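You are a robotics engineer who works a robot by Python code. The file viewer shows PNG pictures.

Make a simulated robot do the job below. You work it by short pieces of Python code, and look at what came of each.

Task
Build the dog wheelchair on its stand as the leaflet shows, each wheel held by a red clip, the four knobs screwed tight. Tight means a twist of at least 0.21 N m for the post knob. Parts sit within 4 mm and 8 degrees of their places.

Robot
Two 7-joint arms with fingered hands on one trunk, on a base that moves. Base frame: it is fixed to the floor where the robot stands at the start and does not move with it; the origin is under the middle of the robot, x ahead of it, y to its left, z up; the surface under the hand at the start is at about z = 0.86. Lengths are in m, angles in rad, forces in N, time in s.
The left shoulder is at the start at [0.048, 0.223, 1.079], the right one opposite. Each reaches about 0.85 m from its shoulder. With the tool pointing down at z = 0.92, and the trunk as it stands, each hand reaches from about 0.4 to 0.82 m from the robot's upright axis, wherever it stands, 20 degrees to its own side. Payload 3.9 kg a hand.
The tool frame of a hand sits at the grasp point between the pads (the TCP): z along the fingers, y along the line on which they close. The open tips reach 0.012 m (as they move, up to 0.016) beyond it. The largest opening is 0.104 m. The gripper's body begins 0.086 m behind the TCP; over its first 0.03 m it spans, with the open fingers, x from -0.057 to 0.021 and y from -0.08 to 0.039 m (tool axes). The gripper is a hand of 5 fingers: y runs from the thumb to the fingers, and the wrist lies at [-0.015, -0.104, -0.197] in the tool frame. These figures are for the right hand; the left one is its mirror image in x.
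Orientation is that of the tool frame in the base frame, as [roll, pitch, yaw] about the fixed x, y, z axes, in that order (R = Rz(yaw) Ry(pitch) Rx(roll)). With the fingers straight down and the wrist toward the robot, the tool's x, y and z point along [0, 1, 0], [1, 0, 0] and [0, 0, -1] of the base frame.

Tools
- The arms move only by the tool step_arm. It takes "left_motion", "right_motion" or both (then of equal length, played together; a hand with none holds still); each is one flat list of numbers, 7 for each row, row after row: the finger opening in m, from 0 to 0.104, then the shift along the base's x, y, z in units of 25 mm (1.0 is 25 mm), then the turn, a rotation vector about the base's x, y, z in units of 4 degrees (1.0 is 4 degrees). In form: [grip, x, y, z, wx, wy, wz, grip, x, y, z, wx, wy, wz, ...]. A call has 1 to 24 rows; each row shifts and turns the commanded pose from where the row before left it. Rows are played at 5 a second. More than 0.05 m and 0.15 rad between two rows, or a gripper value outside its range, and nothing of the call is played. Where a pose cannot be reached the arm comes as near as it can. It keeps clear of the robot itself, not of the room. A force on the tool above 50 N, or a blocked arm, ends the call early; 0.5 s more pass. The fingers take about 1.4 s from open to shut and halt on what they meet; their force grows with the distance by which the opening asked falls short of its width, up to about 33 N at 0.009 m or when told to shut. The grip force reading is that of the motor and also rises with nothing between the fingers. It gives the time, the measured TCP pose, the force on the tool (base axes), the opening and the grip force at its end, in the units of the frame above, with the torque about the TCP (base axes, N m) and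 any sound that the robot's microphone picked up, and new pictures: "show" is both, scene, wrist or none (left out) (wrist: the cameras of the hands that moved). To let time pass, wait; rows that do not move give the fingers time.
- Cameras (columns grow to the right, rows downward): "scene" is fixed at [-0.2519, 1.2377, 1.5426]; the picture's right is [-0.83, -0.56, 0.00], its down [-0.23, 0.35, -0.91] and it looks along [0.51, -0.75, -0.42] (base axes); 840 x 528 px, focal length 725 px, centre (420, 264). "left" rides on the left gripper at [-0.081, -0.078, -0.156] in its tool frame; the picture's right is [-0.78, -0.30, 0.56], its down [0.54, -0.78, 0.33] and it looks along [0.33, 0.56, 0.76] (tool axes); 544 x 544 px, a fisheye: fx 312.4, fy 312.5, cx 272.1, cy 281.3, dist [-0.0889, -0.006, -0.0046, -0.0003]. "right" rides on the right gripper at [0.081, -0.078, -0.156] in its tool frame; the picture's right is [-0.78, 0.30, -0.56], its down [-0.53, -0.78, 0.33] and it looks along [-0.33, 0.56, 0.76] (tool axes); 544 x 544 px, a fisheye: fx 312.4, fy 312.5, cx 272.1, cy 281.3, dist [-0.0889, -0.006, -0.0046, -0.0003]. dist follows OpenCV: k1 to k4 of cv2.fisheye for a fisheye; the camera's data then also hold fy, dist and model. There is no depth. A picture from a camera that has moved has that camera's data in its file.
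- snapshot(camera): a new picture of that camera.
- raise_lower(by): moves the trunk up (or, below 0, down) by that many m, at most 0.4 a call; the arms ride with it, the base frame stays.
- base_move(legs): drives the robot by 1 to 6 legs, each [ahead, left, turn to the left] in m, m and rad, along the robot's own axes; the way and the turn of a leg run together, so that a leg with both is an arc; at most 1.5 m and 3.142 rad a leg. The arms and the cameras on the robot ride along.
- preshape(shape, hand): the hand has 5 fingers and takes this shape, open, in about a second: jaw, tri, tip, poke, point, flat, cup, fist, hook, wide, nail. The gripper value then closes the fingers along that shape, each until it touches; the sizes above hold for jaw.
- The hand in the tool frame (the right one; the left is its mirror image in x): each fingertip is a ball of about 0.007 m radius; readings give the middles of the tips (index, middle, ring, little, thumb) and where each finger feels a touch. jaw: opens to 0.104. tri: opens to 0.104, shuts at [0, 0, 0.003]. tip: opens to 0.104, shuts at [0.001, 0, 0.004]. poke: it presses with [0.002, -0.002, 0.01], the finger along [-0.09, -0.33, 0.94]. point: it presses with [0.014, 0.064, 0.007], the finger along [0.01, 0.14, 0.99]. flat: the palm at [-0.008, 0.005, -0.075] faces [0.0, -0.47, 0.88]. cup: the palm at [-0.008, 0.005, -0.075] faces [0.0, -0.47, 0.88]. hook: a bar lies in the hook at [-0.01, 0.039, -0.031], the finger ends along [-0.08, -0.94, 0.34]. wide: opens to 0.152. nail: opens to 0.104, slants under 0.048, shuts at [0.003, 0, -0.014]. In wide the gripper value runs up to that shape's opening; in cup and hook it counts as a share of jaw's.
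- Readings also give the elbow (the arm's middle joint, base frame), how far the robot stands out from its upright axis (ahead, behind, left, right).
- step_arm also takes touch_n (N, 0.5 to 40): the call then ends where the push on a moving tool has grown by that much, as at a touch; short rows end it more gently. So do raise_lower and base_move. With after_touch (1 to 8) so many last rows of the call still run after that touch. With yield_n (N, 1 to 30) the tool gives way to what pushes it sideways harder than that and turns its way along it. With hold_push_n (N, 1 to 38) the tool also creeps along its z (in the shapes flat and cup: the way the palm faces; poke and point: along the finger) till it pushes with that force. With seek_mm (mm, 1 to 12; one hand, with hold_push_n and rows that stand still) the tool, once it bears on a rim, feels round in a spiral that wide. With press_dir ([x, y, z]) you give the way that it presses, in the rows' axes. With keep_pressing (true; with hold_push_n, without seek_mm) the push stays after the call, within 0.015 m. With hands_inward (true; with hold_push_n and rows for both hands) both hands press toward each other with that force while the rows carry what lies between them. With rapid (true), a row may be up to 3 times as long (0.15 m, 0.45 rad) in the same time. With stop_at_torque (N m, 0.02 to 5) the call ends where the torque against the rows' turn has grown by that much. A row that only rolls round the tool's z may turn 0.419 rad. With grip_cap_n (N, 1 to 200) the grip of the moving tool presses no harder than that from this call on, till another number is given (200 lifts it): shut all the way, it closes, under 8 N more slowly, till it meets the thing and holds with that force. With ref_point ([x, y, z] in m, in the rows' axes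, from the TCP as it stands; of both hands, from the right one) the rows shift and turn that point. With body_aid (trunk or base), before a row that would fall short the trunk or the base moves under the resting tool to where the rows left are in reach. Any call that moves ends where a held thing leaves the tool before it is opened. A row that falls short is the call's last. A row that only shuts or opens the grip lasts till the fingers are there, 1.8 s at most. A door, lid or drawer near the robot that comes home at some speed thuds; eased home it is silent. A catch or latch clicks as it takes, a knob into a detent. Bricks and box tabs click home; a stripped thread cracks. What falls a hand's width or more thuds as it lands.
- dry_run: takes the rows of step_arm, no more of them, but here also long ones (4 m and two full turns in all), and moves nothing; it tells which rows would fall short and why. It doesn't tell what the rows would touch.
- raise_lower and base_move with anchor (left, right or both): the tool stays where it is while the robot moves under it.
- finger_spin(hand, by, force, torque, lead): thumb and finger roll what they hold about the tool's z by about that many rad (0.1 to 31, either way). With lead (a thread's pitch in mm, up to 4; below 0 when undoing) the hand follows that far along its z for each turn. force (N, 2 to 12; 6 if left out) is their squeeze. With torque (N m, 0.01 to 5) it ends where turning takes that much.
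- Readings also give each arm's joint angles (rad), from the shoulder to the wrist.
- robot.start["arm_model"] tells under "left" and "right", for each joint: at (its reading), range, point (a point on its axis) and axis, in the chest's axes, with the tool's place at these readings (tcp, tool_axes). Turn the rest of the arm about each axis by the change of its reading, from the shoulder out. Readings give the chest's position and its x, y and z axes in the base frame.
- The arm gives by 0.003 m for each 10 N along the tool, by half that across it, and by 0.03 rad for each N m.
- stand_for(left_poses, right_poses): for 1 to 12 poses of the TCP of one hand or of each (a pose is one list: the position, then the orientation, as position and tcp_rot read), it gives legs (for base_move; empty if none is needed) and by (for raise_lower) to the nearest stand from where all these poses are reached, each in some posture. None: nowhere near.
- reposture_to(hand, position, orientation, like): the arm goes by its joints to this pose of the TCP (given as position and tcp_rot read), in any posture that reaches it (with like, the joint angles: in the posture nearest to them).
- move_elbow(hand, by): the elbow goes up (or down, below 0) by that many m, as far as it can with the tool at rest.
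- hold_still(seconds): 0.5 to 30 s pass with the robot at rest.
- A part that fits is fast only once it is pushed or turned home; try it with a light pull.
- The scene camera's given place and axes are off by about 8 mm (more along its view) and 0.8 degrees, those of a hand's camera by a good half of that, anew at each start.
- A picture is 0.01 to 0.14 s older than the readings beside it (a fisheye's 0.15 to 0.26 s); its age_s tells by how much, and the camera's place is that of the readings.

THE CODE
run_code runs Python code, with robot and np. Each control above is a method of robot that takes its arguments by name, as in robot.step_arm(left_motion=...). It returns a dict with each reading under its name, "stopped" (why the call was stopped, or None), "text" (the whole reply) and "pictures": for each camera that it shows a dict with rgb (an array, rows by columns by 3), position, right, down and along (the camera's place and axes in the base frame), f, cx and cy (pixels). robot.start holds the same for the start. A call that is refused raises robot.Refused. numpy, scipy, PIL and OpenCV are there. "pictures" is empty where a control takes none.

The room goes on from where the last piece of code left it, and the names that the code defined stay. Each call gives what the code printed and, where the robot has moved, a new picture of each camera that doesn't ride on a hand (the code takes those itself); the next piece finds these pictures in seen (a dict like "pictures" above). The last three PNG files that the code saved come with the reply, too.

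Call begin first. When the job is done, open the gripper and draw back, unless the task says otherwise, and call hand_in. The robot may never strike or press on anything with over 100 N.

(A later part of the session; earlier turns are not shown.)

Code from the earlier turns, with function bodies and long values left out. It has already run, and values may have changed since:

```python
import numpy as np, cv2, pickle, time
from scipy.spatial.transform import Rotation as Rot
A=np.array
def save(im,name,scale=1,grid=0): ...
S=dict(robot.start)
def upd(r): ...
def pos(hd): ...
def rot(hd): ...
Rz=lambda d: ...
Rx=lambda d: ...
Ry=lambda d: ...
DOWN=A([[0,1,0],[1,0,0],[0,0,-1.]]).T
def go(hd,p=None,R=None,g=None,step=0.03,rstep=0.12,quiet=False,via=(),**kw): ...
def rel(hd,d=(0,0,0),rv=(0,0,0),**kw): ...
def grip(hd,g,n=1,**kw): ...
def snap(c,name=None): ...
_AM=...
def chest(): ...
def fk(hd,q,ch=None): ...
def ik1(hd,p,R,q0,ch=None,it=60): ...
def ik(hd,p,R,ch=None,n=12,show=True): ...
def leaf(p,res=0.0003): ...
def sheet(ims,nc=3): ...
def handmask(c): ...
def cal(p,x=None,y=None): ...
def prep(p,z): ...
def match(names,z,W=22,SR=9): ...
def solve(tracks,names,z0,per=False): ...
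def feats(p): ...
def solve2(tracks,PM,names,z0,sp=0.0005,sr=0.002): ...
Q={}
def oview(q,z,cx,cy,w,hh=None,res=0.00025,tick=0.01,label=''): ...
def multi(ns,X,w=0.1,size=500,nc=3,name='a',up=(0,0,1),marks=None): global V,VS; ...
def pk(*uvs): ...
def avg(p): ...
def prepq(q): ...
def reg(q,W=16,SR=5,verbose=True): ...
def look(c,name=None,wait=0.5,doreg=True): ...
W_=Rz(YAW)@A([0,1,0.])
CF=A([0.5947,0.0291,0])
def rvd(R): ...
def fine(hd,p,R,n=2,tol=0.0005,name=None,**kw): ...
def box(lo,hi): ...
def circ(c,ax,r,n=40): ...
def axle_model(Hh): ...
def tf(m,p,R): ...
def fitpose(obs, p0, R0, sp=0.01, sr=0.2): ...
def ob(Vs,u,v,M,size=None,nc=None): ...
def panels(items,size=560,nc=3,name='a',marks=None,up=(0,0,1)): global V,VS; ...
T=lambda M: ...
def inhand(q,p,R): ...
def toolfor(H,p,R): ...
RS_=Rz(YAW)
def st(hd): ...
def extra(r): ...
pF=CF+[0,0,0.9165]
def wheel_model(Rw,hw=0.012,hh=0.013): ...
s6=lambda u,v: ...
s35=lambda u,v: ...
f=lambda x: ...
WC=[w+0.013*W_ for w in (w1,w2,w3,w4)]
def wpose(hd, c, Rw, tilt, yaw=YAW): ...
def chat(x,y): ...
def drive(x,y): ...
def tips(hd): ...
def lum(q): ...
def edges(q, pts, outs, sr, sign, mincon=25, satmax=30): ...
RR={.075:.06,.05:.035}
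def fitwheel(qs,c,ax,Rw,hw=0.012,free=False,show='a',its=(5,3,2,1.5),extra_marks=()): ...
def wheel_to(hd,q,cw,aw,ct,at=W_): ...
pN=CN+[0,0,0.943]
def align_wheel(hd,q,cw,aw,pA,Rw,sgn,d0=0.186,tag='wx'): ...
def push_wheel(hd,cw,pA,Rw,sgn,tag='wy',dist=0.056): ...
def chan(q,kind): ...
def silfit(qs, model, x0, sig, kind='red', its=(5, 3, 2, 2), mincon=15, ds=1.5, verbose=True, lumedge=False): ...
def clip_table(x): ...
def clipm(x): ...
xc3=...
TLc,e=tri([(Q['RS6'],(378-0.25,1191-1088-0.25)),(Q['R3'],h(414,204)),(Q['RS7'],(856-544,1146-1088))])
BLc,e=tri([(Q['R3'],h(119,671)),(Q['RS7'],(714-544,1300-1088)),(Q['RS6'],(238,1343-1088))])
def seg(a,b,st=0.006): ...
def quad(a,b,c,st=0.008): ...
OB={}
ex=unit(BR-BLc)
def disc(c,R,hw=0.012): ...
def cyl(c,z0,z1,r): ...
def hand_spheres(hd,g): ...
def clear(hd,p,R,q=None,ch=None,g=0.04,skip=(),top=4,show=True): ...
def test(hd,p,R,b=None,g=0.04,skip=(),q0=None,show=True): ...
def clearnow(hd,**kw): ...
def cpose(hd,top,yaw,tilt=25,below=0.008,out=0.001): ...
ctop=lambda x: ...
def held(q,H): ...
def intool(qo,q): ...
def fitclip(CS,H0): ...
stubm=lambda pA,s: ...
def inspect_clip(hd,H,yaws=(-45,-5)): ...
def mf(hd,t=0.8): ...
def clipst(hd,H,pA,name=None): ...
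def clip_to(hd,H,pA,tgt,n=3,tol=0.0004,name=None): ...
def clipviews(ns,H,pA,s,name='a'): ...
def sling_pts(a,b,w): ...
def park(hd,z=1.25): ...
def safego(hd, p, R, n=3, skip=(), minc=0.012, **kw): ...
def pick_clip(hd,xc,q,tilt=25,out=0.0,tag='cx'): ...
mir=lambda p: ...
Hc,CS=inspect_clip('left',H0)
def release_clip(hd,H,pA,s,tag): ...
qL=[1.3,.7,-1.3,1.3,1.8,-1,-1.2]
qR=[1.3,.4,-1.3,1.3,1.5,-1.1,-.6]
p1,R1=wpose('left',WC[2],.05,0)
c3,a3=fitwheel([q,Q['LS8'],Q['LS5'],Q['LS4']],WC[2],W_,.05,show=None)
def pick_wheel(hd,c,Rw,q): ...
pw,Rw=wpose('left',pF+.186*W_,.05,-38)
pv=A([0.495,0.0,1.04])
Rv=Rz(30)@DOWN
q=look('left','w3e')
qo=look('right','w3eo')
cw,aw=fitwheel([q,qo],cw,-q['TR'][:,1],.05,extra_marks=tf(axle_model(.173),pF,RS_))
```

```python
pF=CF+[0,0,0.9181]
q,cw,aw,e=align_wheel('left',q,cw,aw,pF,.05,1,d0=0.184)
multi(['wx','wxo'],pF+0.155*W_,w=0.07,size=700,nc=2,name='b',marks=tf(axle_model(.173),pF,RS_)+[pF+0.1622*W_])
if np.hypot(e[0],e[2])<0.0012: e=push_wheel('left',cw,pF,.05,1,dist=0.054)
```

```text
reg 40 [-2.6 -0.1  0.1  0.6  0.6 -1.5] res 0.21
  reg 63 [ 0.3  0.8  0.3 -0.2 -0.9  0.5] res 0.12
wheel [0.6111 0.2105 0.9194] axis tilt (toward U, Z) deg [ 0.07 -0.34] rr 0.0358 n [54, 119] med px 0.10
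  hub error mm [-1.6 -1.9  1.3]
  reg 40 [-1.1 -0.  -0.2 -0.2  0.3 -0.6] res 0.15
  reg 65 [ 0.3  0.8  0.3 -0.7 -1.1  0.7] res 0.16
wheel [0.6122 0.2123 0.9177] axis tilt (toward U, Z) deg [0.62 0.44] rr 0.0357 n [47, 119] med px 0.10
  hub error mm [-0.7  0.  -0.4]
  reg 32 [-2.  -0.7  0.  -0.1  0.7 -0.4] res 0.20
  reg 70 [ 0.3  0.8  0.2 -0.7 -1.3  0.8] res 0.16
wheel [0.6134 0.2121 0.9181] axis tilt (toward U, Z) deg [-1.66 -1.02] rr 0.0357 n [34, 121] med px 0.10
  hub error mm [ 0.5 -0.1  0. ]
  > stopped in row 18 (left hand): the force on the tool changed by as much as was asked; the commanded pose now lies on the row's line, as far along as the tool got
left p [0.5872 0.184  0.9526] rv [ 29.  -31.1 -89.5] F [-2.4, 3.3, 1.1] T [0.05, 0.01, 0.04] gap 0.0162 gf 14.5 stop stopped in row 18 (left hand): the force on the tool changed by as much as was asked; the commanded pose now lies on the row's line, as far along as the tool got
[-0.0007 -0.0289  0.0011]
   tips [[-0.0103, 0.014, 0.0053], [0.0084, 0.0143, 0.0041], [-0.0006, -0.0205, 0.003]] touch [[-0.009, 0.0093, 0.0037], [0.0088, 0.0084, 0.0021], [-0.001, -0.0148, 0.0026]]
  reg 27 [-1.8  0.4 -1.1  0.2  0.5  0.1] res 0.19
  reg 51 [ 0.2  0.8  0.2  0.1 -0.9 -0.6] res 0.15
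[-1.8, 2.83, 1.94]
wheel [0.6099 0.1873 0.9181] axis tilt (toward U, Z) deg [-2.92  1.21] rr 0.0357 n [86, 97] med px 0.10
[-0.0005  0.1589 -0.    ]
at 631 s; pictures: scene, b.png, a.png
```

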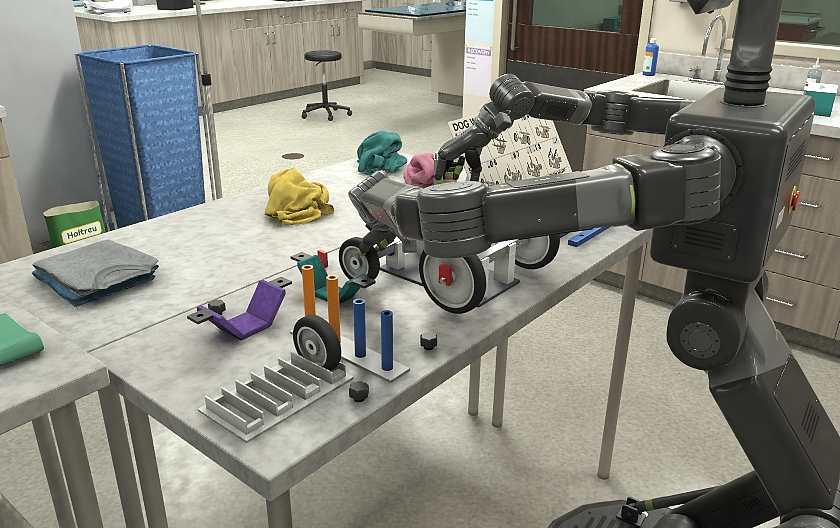

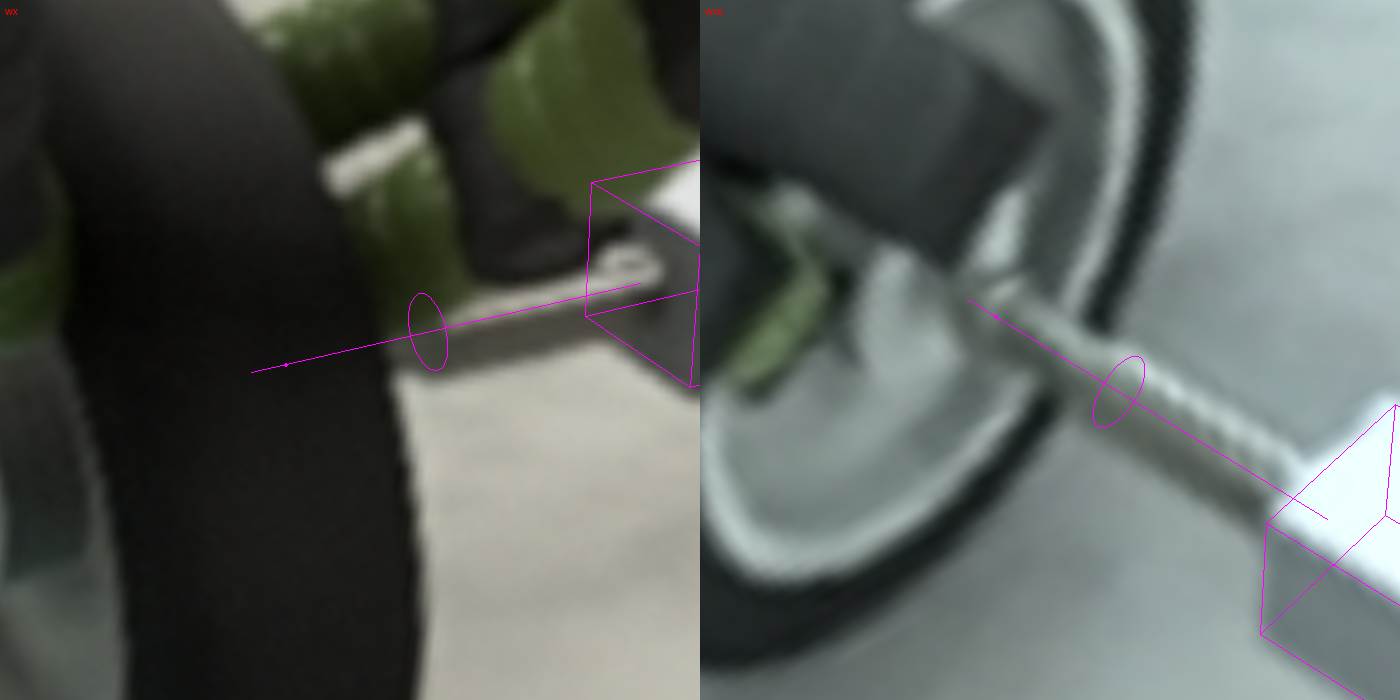

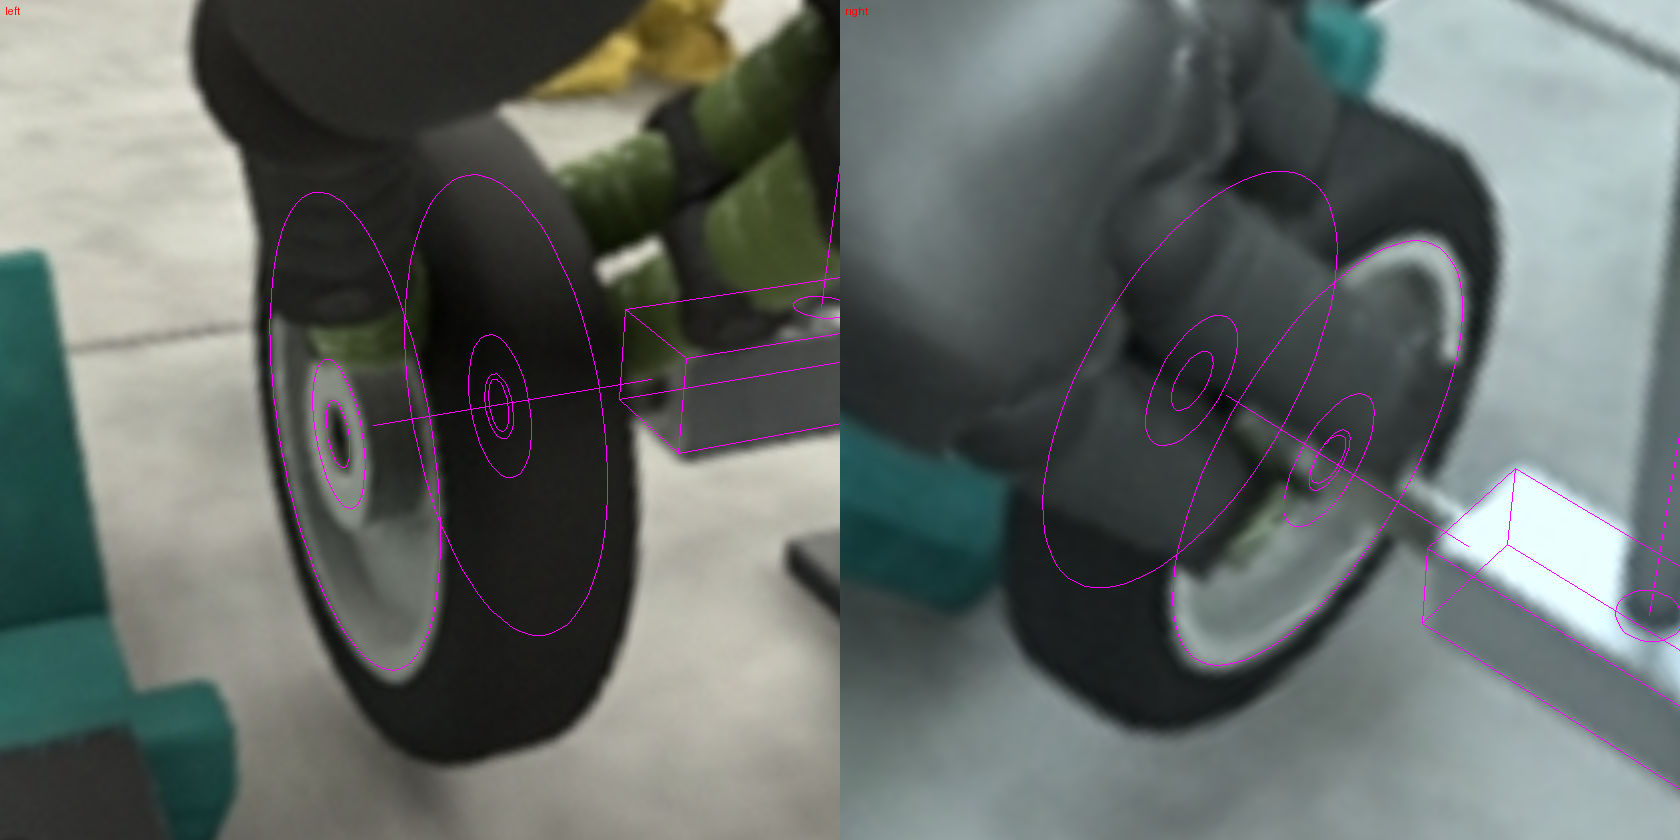

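```python
def retry_wheel(hd,sgn,wt,pA,Rw,ntry=5):
    offs=[(0,0),(0,0.0006),(0.0007,-0.0003),(-0.0012,-0.0003),(0.0005,-0.0008)]
    for k in range(ntry):
        rel(hd,sgn*0.006*W_,step=0.002,quiet=True); F=mf(hd,1.2)+[0,0,wt]; print('backed off, F',F.round(2))
        lat=A([F[0],0,F[2]]); n=np.linalg.norm(lat)
        d=lat/n*(0.0004+0.0003*n) if n>0.45 else A([offs[k][0],0,offs[k][1]])
        rel(hd,RS_@d,quiet=True); p0=pos(hd); print('  shift mm',(d*1000).round(1))
        r=rel(hd,-sgn*0.016*W_,step=0.0015,touch_n=3,quiet=True); mv=-sgn*(pos(hd)-p0)@W_; print('  went',round(mv,4),r['stopped'] is not None)
        if not r['stopped']: return True
    return False
ok=retry_wheel('left',1,0.9,pF,.05)
if ok:
    q=look('left'); cw=q['TP']+q['TR']@A([0,0,.042]); left=(cw-pF)@W_+0.002-0.133; print(left)
    e=push_wheel('left',cw,pF,.05,1,dist=left+0.0025)
```

```text
backed off, F [-0.91 -1.09  1.69]
  shift mm [-0.5  0.   0.9]
  > stopped in row 6 (left hand): the force on the tool changed by as much as was asked; the commanded pose now lies on the row's line, as far along as the tool got
  went 0.0036 True
backed off, F [-1.33 -0.45  1.85]
  shift mm [-0.6  0.   0.9]
  went 0.0158 False
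  reg 21 [-2.   0.1 -1.2  0.1  0.6  0.5] res 0.14
0.014880578783901866
left p [0.5839 0.159  0.9553] rv [ 28.8 -31.4 -89.5] F [-0.8, 2.3, 0.6] T [0.01, 0.0, 0.01] gap 0.0165 gf 14.7 stop None
[-0.0013 -0.0171  0.0012]
   tips [[-0.0104, 0.0145, 0.0043], [0.009, 0.015, 0.0032], [0.0008, -0.0189, 0.0031]] touch [[-0.0094, 0.0089, 0.0042], [0.009, 0.0096, 0.0033], [-0.0001, -0.0143, 0.0034]]
  reg 17 [-1.5  0.7 -1.   0.3  0.3  0.3] res 0.19
  reg 50 [ 0.2  0.8  0.2 -1.1 -0.9 -0.2] res 0.14
[-0.89, 3.03, 1.43]
wheel [0.6075 0.1612 0.9194] axis tilt (toward U, Z) deg [-0.45  2.32] rr 0.0357 n [78, 89] med px 0.11
[-0.0003  0.1328  0.0013]
at 645 s; pictures: scene, a.png
```

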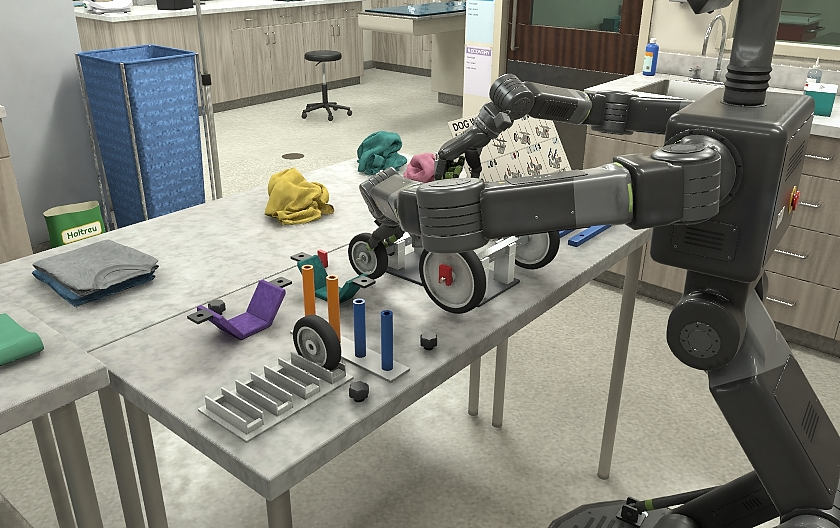

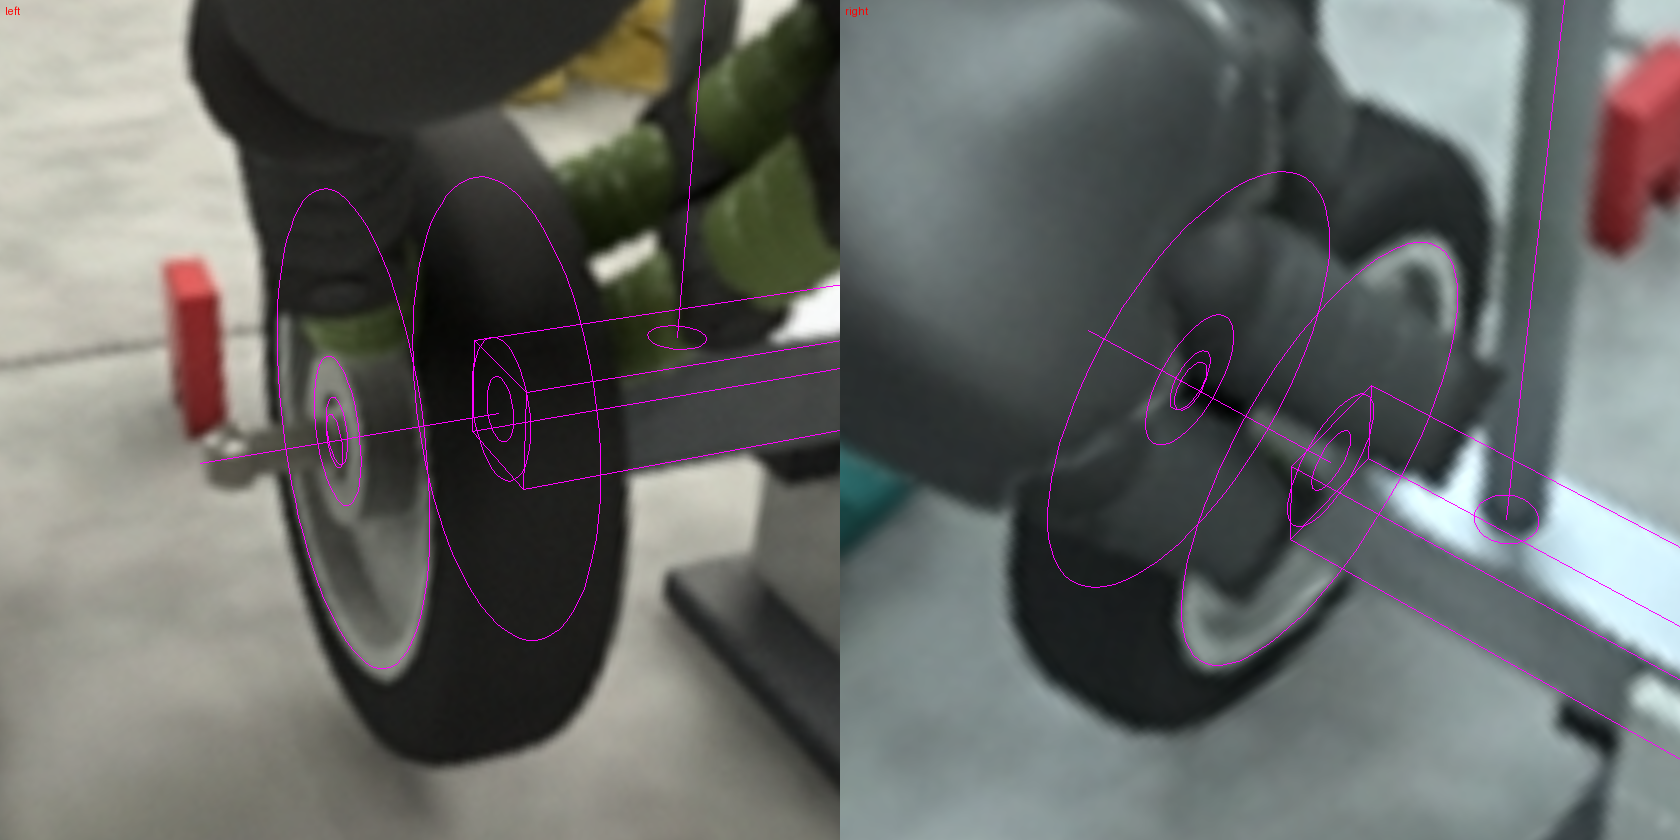

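```python
def release_wheel(hd,sgn,pA,Rw,tag):
    oh='left' if hd=='right' else 'right'
    rel(hd,sgn*0.0012*W_,quiet=True)
    grip(hd,0.034,quiet=True)
    r=rel(hd,-0.03*rot(hd)[:,2],step=0.008,touch_n=3); assert not r['stopped']
    r=rel(hd,sgn*0.02*W_+[0,0,0.02],step=0.015,touch_n=3)
    q=look(hd,tag); qo=look(oh,tag+'o')
    cw,aw=fitwheel([q,qo],pA+sgn*0.133*W_,W_,Rw,extra_marks=tf(axle_model(.173),pA,RS_)); print(RS_.T@(cw-pA))
release_wheel('left',1,pF,.05,'w3h')
OB['wfl']=disc(pF+.133*W_,.05)
```

```text
left p [0.5656 0.1622 0.976 ] rv [ 28.8 -31.4 -89.5] F [0.6, 0.0, -0.5] T [-0.02, -0.01, 0.0] gap 0.0337 gf 0.0 stop None
left p [0.5684 0.1805 0.9963] rv [ 28.8 -31.4 -89.5] F [0.0, 0.2, -0.5] T [0.01, -0.04, 0.02] gap 0.0337 gf 0.0 stop None
  reg 28 [-1.7  0.3 -0.5  1.   0.3 -0.9] res 0.17
  reg 53 [ 0.3  0.8  0.2 -0.1 -1.   0.2] res 0.14
wheel [0.607  0.161  0.9187] axis tilt (toward U, Z) deg [-0.99 -0.24] rr 0.0355 n [140, 129] med px 0.17
[-0.0008  0.1324  0.0006]
at 651 s; pictures: scene, a.png
```

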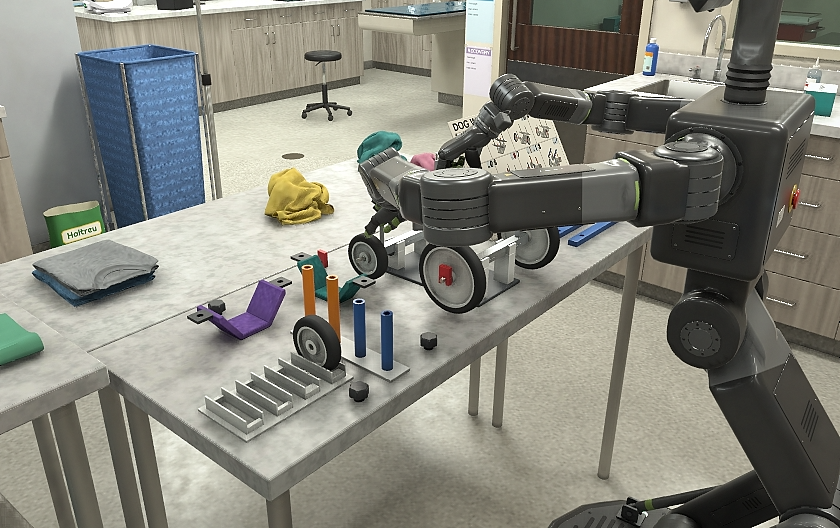

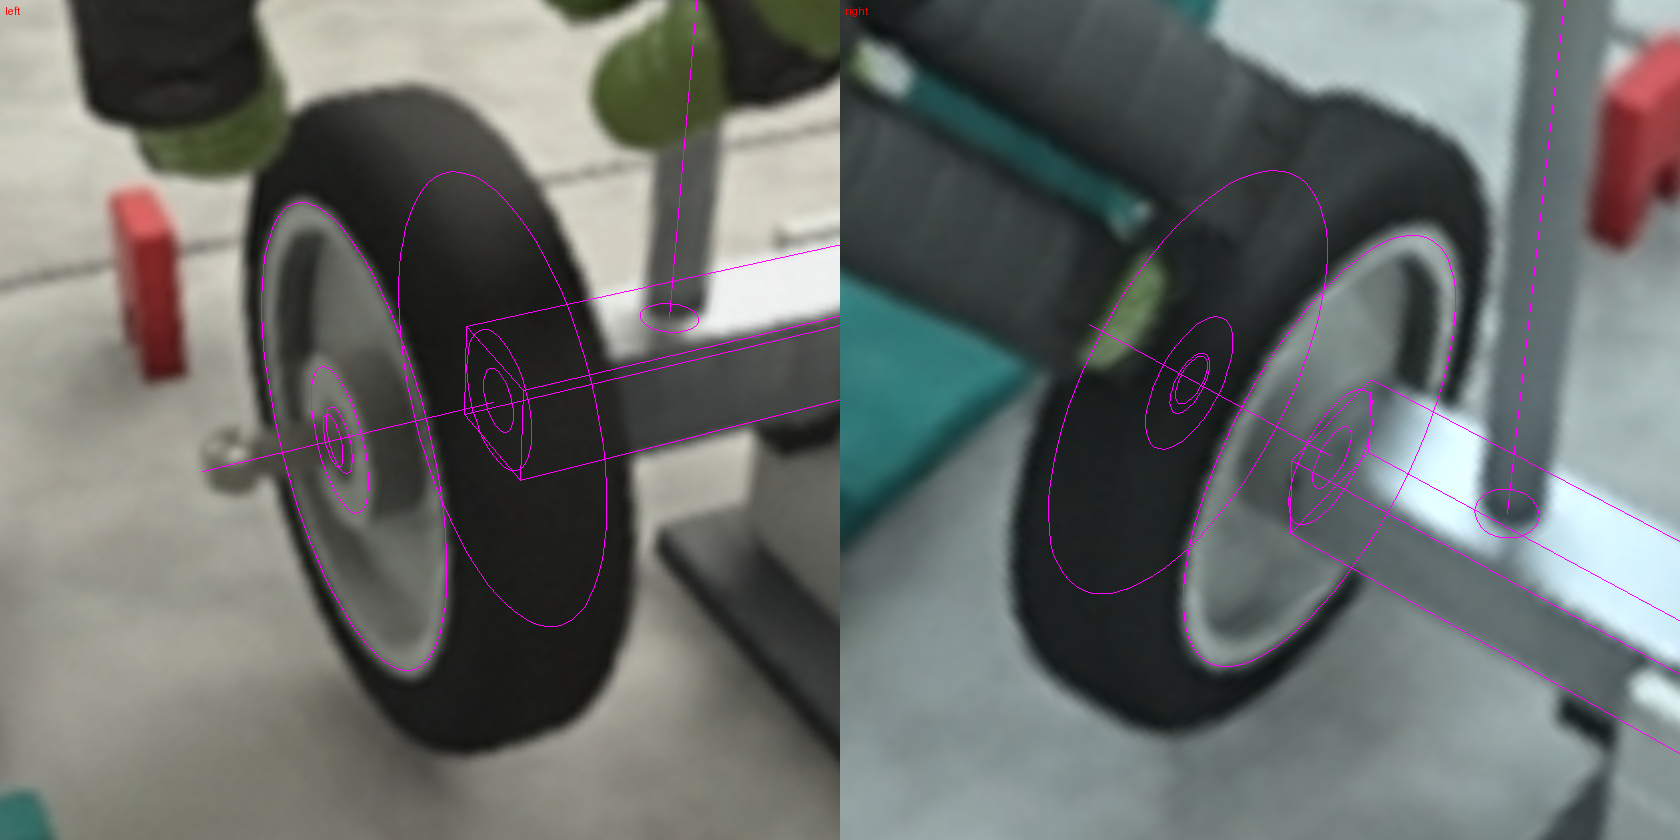

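```python
pF=CF+[0,0,0.9185]
go('left',[0.53,0.22,1.15],None,quiet=True); park('left'); go('right',[0.49,0.0,1.17],None,quiet=True); park('right')
res=[]
t0=time.time()
for hd in('right','left'):
  for yw in(22.4,-67.6,112.4):
    for tl in(-40,-30,-15,0,15,30,40):
      for pitch in(0,12):
        R_=Rz(yw)@Ry(pitch)@Rx(tl)@DOWN; p_=ctop(xc3)-[0,0,0.008]-0.003*R_[:,2]
        c=clear(hd,p_,R_,g=0.034 if yw==22.4 else 0.022,skip=['clip3'],show=False)
        c=[x for x in c if x[1]!='table']
        if c[0][0]>0.0: res.append((c[0],hd,yw,tl,pitch,c[1]))
for r_ in sorted(res,reverse=True): print(r_)
multi(['ax5l','an3l','LS1','c4a','RS2','ax1'],[0.64,-0.22,0.95],w=0.35,size=560)
```

```text
left parked [0.3918 0.2862 1.2499] elbow [0.0732, 0.5356, 1.2739] None
right parked [ 0.3867 -0.274   1.2484] elbow [0.1083, -0.5264, 1.2293] None
((0.033, 'leaflet', 'finger'), 'right', 112.4, 40, 12, (0.113, 'axles', 'finger'))
((0.033, 'leaflet', 'finger'), 'left', 112.4, 40, 12, (0.097, 'axles', 'finger'))
((0.032, 'leaflet', 'finger'), 'right', 112.4, 30, 12, (0.11, 'axles', 'finger'))
((0.032, 'leaflet', 'finger'), 'left', 112.4, 30, 12, (0.086, 'axles', 'finger'))
((0.031, 'leaflet', 'finger'), 'right', 112.4, 40, 0, (0.111, 'axles', 'finger'))
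((0.031, 'leaflet', 'finger'), 'left', 112.4, 40, 0, (0.105, 'axles', 'finger'))
((0.03, 'leaflet', 'hand'), 'left', 112.4, 15, 12, (0.07, 'axles', 'finger'))
((0.03, 'leaflet', 'finger'), 'right', 112.4, 30, 0, (0.111, 'axles', 'finger'))
((0.03, 'leaflet', 'finger'), 'right', -67.6, -40, 0, (0.111, 'axles', 'finger'))
((0.03, 'leaflet', 'finger'), 'left', 112.4, 30, 0, (0.094, 'axles', 'finger'))
((0.03, 'leaflet', 'finger'), 'left', -67.6, -30, 12, (0.09, 'postfr', 'cam'))
((0.03, 'leaflet', 'finger'), 'left', -67.6, -30, 0, (0.062, 'postfr', 'cam'))
((0.03, 'leaflet', 'finger'), 'left', -67.6, -40, 12, (0.111, 'axles', 'finger'))
((0.03, 'leaflet', 'finger'), 'left', -67.6, -40, 0, (0.091, 'postfr', 'cam'))
((0.029, 'leaflet', 'finger'), 'left', -67.6, -15, 12, (0.065, 'postfr', 'cam'))
((0.028, 'leaflet', 'finger'), 'right', -67.6, -40, 12, (0.111, 'axles', 'finger'))
((0.027, 'postfr', 'cam'), 'left', -67.6, -15, 0, (0.03, 'leaflet', 'finger'))
((0.024, 'leaflet', 'hand'), 'left', 112.4, 15, 0, (0.078, 'axles', 'finger'))
((0.024, 'leaflet', 'cam'), 'right', 112.4, 15, 0, (0.104, 'axles', 'finger'))
((0.023, 'leaflet', 'finger'), 'left', -67.6, 0, 0, (0.023, 'postfr', 'cam'))
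((0.021, 'leaflet', 'finger'), 'left', -67.6, 0, 12, (0.053, 'postfr', 'wrist'))
((0.018, 'leaflet', 'finger'), 'right', -67.6, -30, 0, (0.097, 'postfr', 'wrist'))
((0.015, 'leaflet', 'finger'), 'right', -67.6, -30, 12, (0.11, 'axles', 'finger'))
((0.007, 'leaflet', 'cam'), 'right', 112.4, 15, 12, (0.1, 'axles', 'finger'))
((0.003, 'leaflet', 'finger'), 'right', -67.6, -15, 0, (0.049, 'postfr', 'wrist'))
at 661 s; pictures: scene, a.png
```

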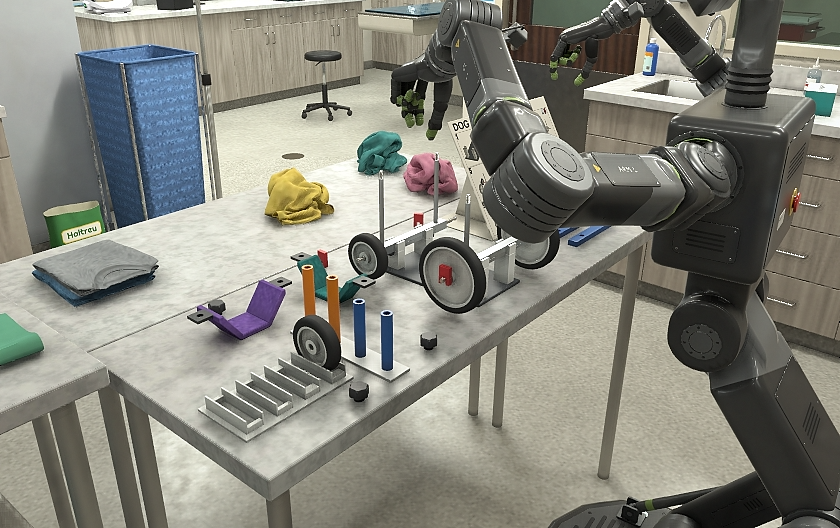

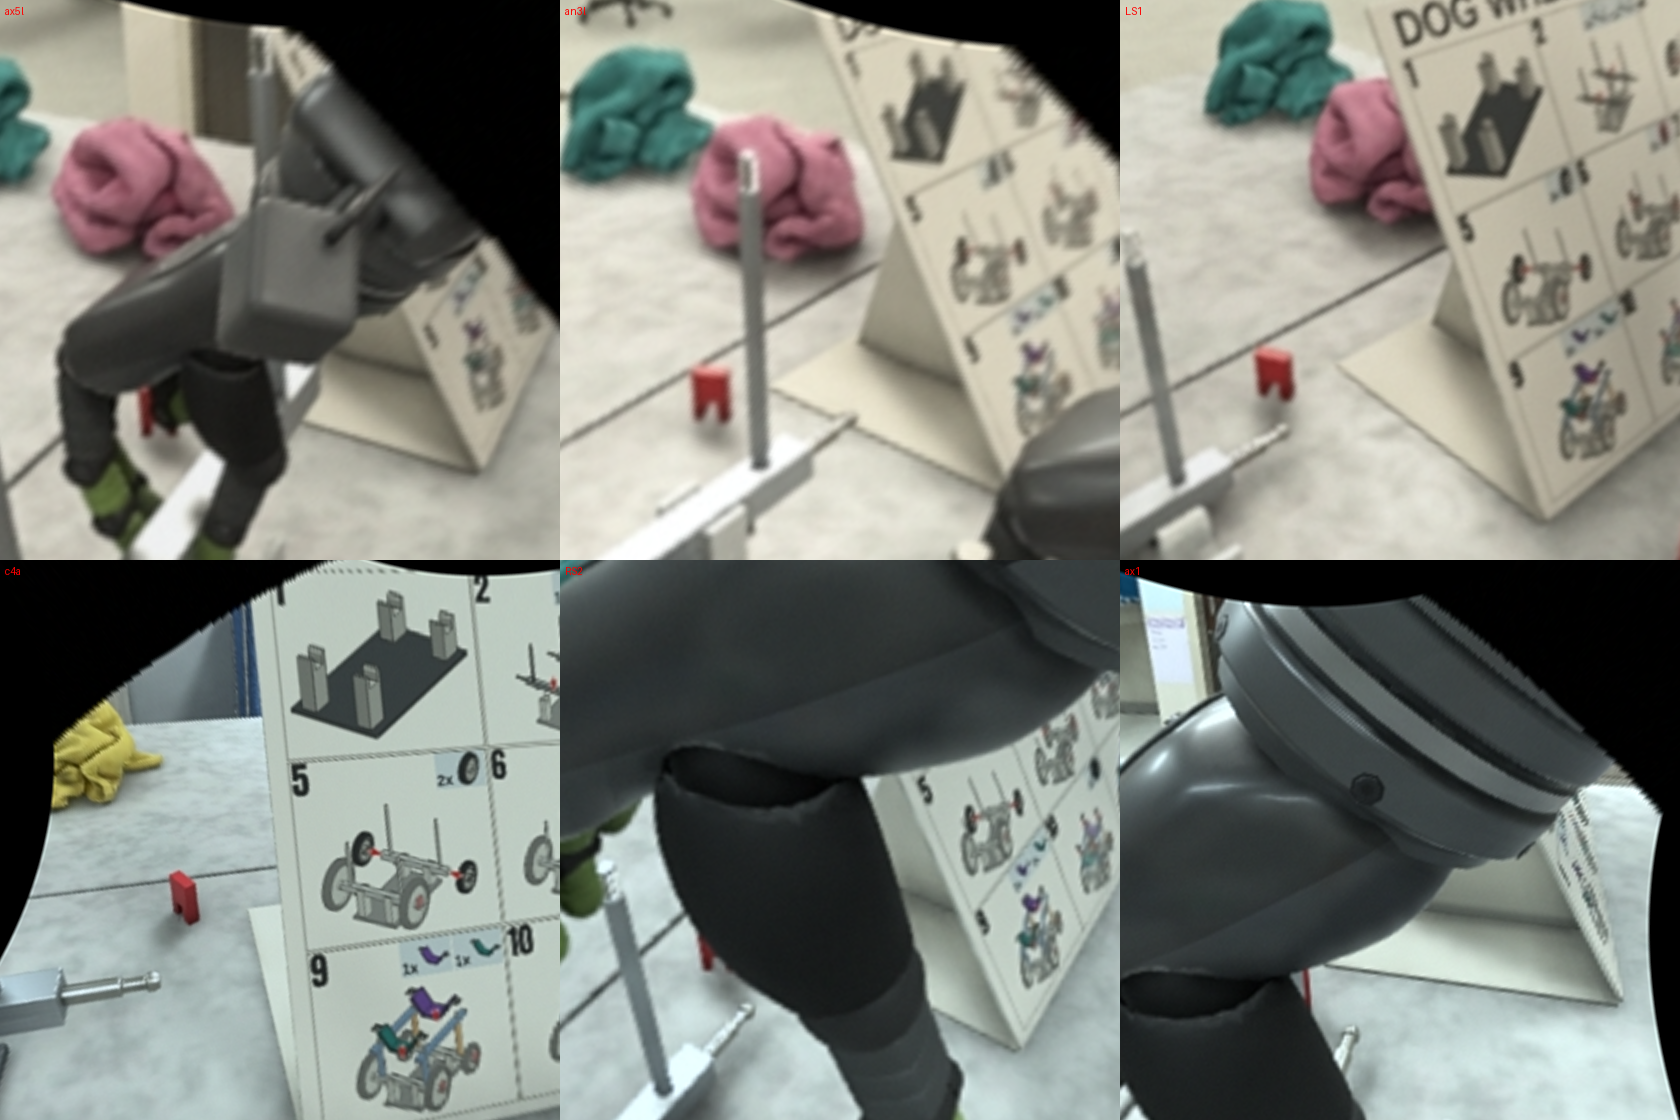

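```python
OB['leaflet']=np.vstack([quad(BLc,BLc+0.425*ex,TLc),quad(BLc,BLc+0.425*ex,[0.694,-0.215,0.862]),quad(A([0.68,-0.27,0.86]),A([0.68,-0.27,0.86])+0.28*ex,TLc+0.06*ex+[-0.02,0,-0.05]),quad(BLc+0.06*ex,A([0.68,-0.27,0.86]),BLc+0.06*ex+[0.05,-0.005,0.09])])
def ik_el(hd,p,R,q0,ch,ez,it=60):
    m=_AM[hd]; q=A(q0,float); lo,hi=m['rng'].T
    for k in range(it):
        p1,R1,pts,axs=fk(hd,q,ch)
        Je=np.cross(axs,pts[3]-pts)[:,2]*(np.arange(7)<3)
        e=np.r_[p-p1,0.3*Rot.from_matrix(R@R1.T).as_rotvec()]; J=np.r_[np.cross(axs,p1-pts).T,0.3*axs.T]
        Ji=J.T@np.linalg.inv(J@J.T+1e-4*np.eye(6)); N=np.eye(7)-Ji@J; g=N@Je
        dq=Ji@e+g*np.clip((ez-pts[3][2])/(g@Je+1e-3),-3,3)*0.5*(k<it-10)
        dq*=min(1,0.3/np.abs(dq).max()); q=np.clip(q+dq,lo+0.05,hi-0.05)
    p1,R1,pts,axs=fk(hd,q,ch)
    return q,np.linalg.norm(np.r_[p-p1,0.3*Rot.from_matrix(R@R1.T).as_rotvec()]),np.minimum(q-lo,hi-q).min(),pts
res=[]; t0=time.time()
for hd,bys,q0 in(('left',(-0.3,-0.15,0.0),qL),('right',(0.0,0.15,0.3),[1.3,.3,-1.3,1.0,0.5,-1.5,1.8])):
  for tl,pitch in((0,0),(0,12),(-15,0),(-15,12),(-25,12)):
    R_=Rz(-67.6)@Ry(pitch)@Rx(tl)@DOWN; p_=ctop(xc3)-[0,0,0.008]-0.003*R_[:,2]
    for by in bys:
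      for bx in(0.12,0.17):
        c_,C_=chat(bx,by); ch=(c_+[0,0,0.06],C_)
        qq,err,mar,pts=ik_el(hd,p_,R_,q0,ch,1.30)
        if err<0.002:
            c=[x for x in clear(hd,p_,R_,qq,ch,g=0.022,skip=['clip3'],show=False) if x[1]!='table']
            res.append((c[0],c[1],hd,tl,pitch,bx,by,round(mar,2),pts[3].round(2).tolist(),pts[5].round(2).tolist()))
for r_ in sorted(res,reverse=True)[:14]: print(r_)
print(time.time()-t0)
```

```text
((0.034, 'leaflet', 'finger'), (0.053, 'postfr', 'fore'), 'right', -15, 12, 0.17, 0.15, np.float64(0.05), [0.49, -0.18, 1.29], [0.71, -0.09, 1.1])
((0.034, 'leaflet', 'finger'), (0.053, 'postfr', 'fore'), 'right', -25, 12, 0.17, 0.0, np.float64(0.05), [0.51, -0.19, 1.24], [0.74, -0.08, 1.09])
((0.034, 'leaflet', 'finger'), (0.048, 'postfr', 'fore'), 'right', -25, 12, 0.17, 0.15, np.float64(0.05), [0.5, -0.15, 1.26], [0.74, -0.08, 1.09])
((0.034, 'leaflet', 'finger'), (0.04, 'postfr', 'fore'), 'left', -15, 12, 0.17, -0.15, np.float64(0.05), [0.51, 0.05, 1.24], [0.74, -0.08, 1.09])
((0.034, 'leaflet', 'finger'), (0.038, 'postfr', 'fore'), 'right', -15, 12, 0.12, 0.0, np.float64(0.05), [0.45, -0.19, 1.23], [0.71, -0.09, 1.1])
((0.034, 'leaflet', 'finger'), (0.038, 'postfr', 'fore'), 'left', -15, 12, 0.17, -0.3, np.float64(0.05), [0.5, 0.0, 1.26], [0.74, -0.08, 1.09])
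((0.034, 'leaflet', 'finger'), (0.034, 'postfr', 'fore'), 'right', -15, 12, 0.17, 0.3, np.float64(0.05), [0.46, -0.1, 1.27], [0.71, -0.09, 1.1])
((0.033, 'postfr', 'wrist'), (0.034, 'leaflet', 'finger'), 'right', 0, 12, 0.12, 0.15, np.float64(0.05), [0.44, -0.19, 1.29], [0.66, -0.11, 1.1])
((0.033, 'postfr', 'fore'), (0.034, 'leaflet', 'finger'), 'right', -15, 12, 0.12, 0.15, np.float64(0.05), [0.45, -0.14, 1.25], [0.71, -0.09, 1.1])
((0.031, 'postfr', 'fore'), (0.034, 'leaflet', 'finger'), 'right', 0, 12, 0.17, 0.3, np.float64(0.05), [0.43, -0.14, 1.29], [0.66, -0.11, 1.1])
((0.031, 'leaflet', 'fore'), (0.061, 'postfr', 'fore'), 'right', -15, 12, 0.17, 0.0, np.float64(0.05), [0.51, -0.23, 1.28], [0.71, -0.09, 1.1])
((0.03, 'leaflet', 'fore'), (0.033, 'postfr', 'wrist'), 'right', 0, 12, 0.17, 0.15, np.float64(0.12), [0.47, -0.23, 1.3], [0.66, -0.11, 1.1])
((0.028, 'leaflet', 'fore'), (0.033, 'postfr', 'wrist'), 'right', 0, 12, 0.12, 0.0, np.float64(0.05), [0.46, -0.24, 1.29], [0.66, -0.11, 1.1])
((0.027, 'postfr', 'fore'), (0.036, 'leaflet', 'finger'), 'right', -15, 0, 0.17, 0.0, np.float64(0.05), [0.51, -0.2, 1.27], [0.7, -0.05, 1.08])
3.628514289855957
at 661 s; pictures: none, as the robot has not moved
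```

```python
import inspect,time
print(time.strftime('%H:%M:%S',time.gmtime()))
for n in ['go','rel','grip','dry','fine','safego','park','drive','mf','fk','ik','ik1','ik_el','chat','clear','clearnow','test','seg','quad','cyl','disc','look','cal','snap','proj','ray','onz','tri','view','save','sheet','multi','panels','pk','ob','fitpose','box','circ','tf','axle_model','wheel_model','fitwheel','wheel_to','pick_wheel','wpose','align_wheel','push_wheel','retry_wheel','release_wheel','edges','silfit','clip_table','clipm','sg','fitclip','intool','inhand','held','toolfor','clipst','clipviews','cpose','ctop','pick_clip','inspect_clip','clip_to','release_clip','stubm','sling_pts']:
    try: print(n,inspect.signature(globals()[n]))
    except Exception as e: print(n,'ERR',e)
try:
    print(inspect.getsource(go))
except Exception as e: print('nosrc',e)
q=snap('scene'); save(q['rgb'],'a',1.5)
st()
```

```text
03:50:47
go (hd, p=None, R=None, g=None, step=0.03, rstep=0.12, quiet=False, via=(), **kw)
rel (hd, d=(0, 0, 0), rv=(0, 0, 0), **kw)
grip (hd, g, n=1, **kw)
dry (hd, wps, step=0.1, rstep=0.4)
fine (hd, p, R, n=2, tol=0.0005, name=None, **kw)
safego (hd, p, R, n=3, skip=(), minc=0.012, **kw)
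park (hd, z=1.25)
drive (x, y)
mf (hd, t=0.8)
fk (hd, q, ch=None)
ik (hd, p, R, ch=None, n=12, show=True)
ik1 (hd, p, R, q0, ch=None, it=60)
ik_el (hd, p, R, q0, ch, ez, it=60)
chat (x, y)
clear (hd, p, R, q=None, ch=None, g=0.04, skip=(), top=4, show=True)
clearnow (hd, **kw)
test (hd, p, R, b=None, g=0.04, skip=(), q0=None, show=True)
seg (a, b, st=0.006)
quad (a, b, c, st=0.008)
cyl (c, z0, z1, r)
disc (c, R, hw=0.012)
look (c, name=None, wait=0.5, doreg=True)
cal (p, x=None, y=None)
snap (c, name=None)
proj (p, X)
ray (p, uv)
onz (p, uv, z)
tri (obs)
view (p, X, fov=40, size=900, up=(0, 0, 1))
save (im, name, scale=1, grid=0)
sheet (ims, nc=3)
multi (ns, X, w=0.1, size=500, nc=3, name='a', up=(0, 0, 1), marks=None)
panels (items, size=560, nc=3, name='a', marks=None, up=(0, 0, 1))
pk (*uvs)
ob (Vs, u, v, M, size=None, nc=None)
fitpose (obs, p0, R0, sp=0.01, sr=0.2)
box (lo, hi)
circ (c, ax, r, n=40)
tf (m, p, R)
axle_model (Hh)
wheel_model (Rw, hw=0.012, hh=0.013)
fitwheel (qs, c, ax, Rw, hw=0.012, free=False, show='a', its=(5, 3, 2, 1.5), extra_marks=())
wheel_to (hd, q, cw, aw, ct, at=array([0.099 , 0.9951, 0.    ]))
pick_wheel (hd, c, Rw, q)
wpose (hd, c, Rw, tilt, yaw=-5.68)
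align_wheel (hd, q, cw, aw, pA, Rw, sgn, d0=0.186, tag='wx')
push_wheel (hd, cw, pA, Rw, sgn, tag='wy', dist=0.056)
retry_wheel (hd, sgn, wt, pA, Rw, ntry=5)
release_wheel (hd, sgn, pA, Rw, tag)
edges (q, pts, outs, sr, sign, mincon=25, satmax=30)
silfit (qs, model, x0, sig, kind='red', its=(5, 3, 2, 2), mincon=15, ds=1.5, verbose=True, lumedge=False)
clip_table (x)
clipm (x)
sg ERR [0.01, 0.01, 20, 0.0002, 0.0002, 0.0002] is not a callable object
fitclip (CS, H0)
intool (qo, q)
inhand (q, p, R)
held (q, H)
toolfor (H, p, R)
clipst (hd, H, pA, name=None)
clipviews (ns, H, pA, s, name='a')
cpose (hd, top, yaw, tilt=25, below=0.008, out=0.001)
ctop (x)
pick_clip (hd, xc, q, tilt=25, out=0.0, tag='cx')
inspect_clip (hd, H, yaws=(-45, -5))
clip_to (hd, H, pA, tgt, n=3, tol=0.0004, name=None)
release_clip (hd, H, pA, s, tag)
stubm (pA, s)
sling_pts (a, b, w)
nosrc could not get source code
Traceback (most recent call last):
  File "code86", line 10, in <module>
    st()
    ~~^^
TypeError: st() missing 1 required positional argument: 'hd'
at 661 s; pictures: a.png
```

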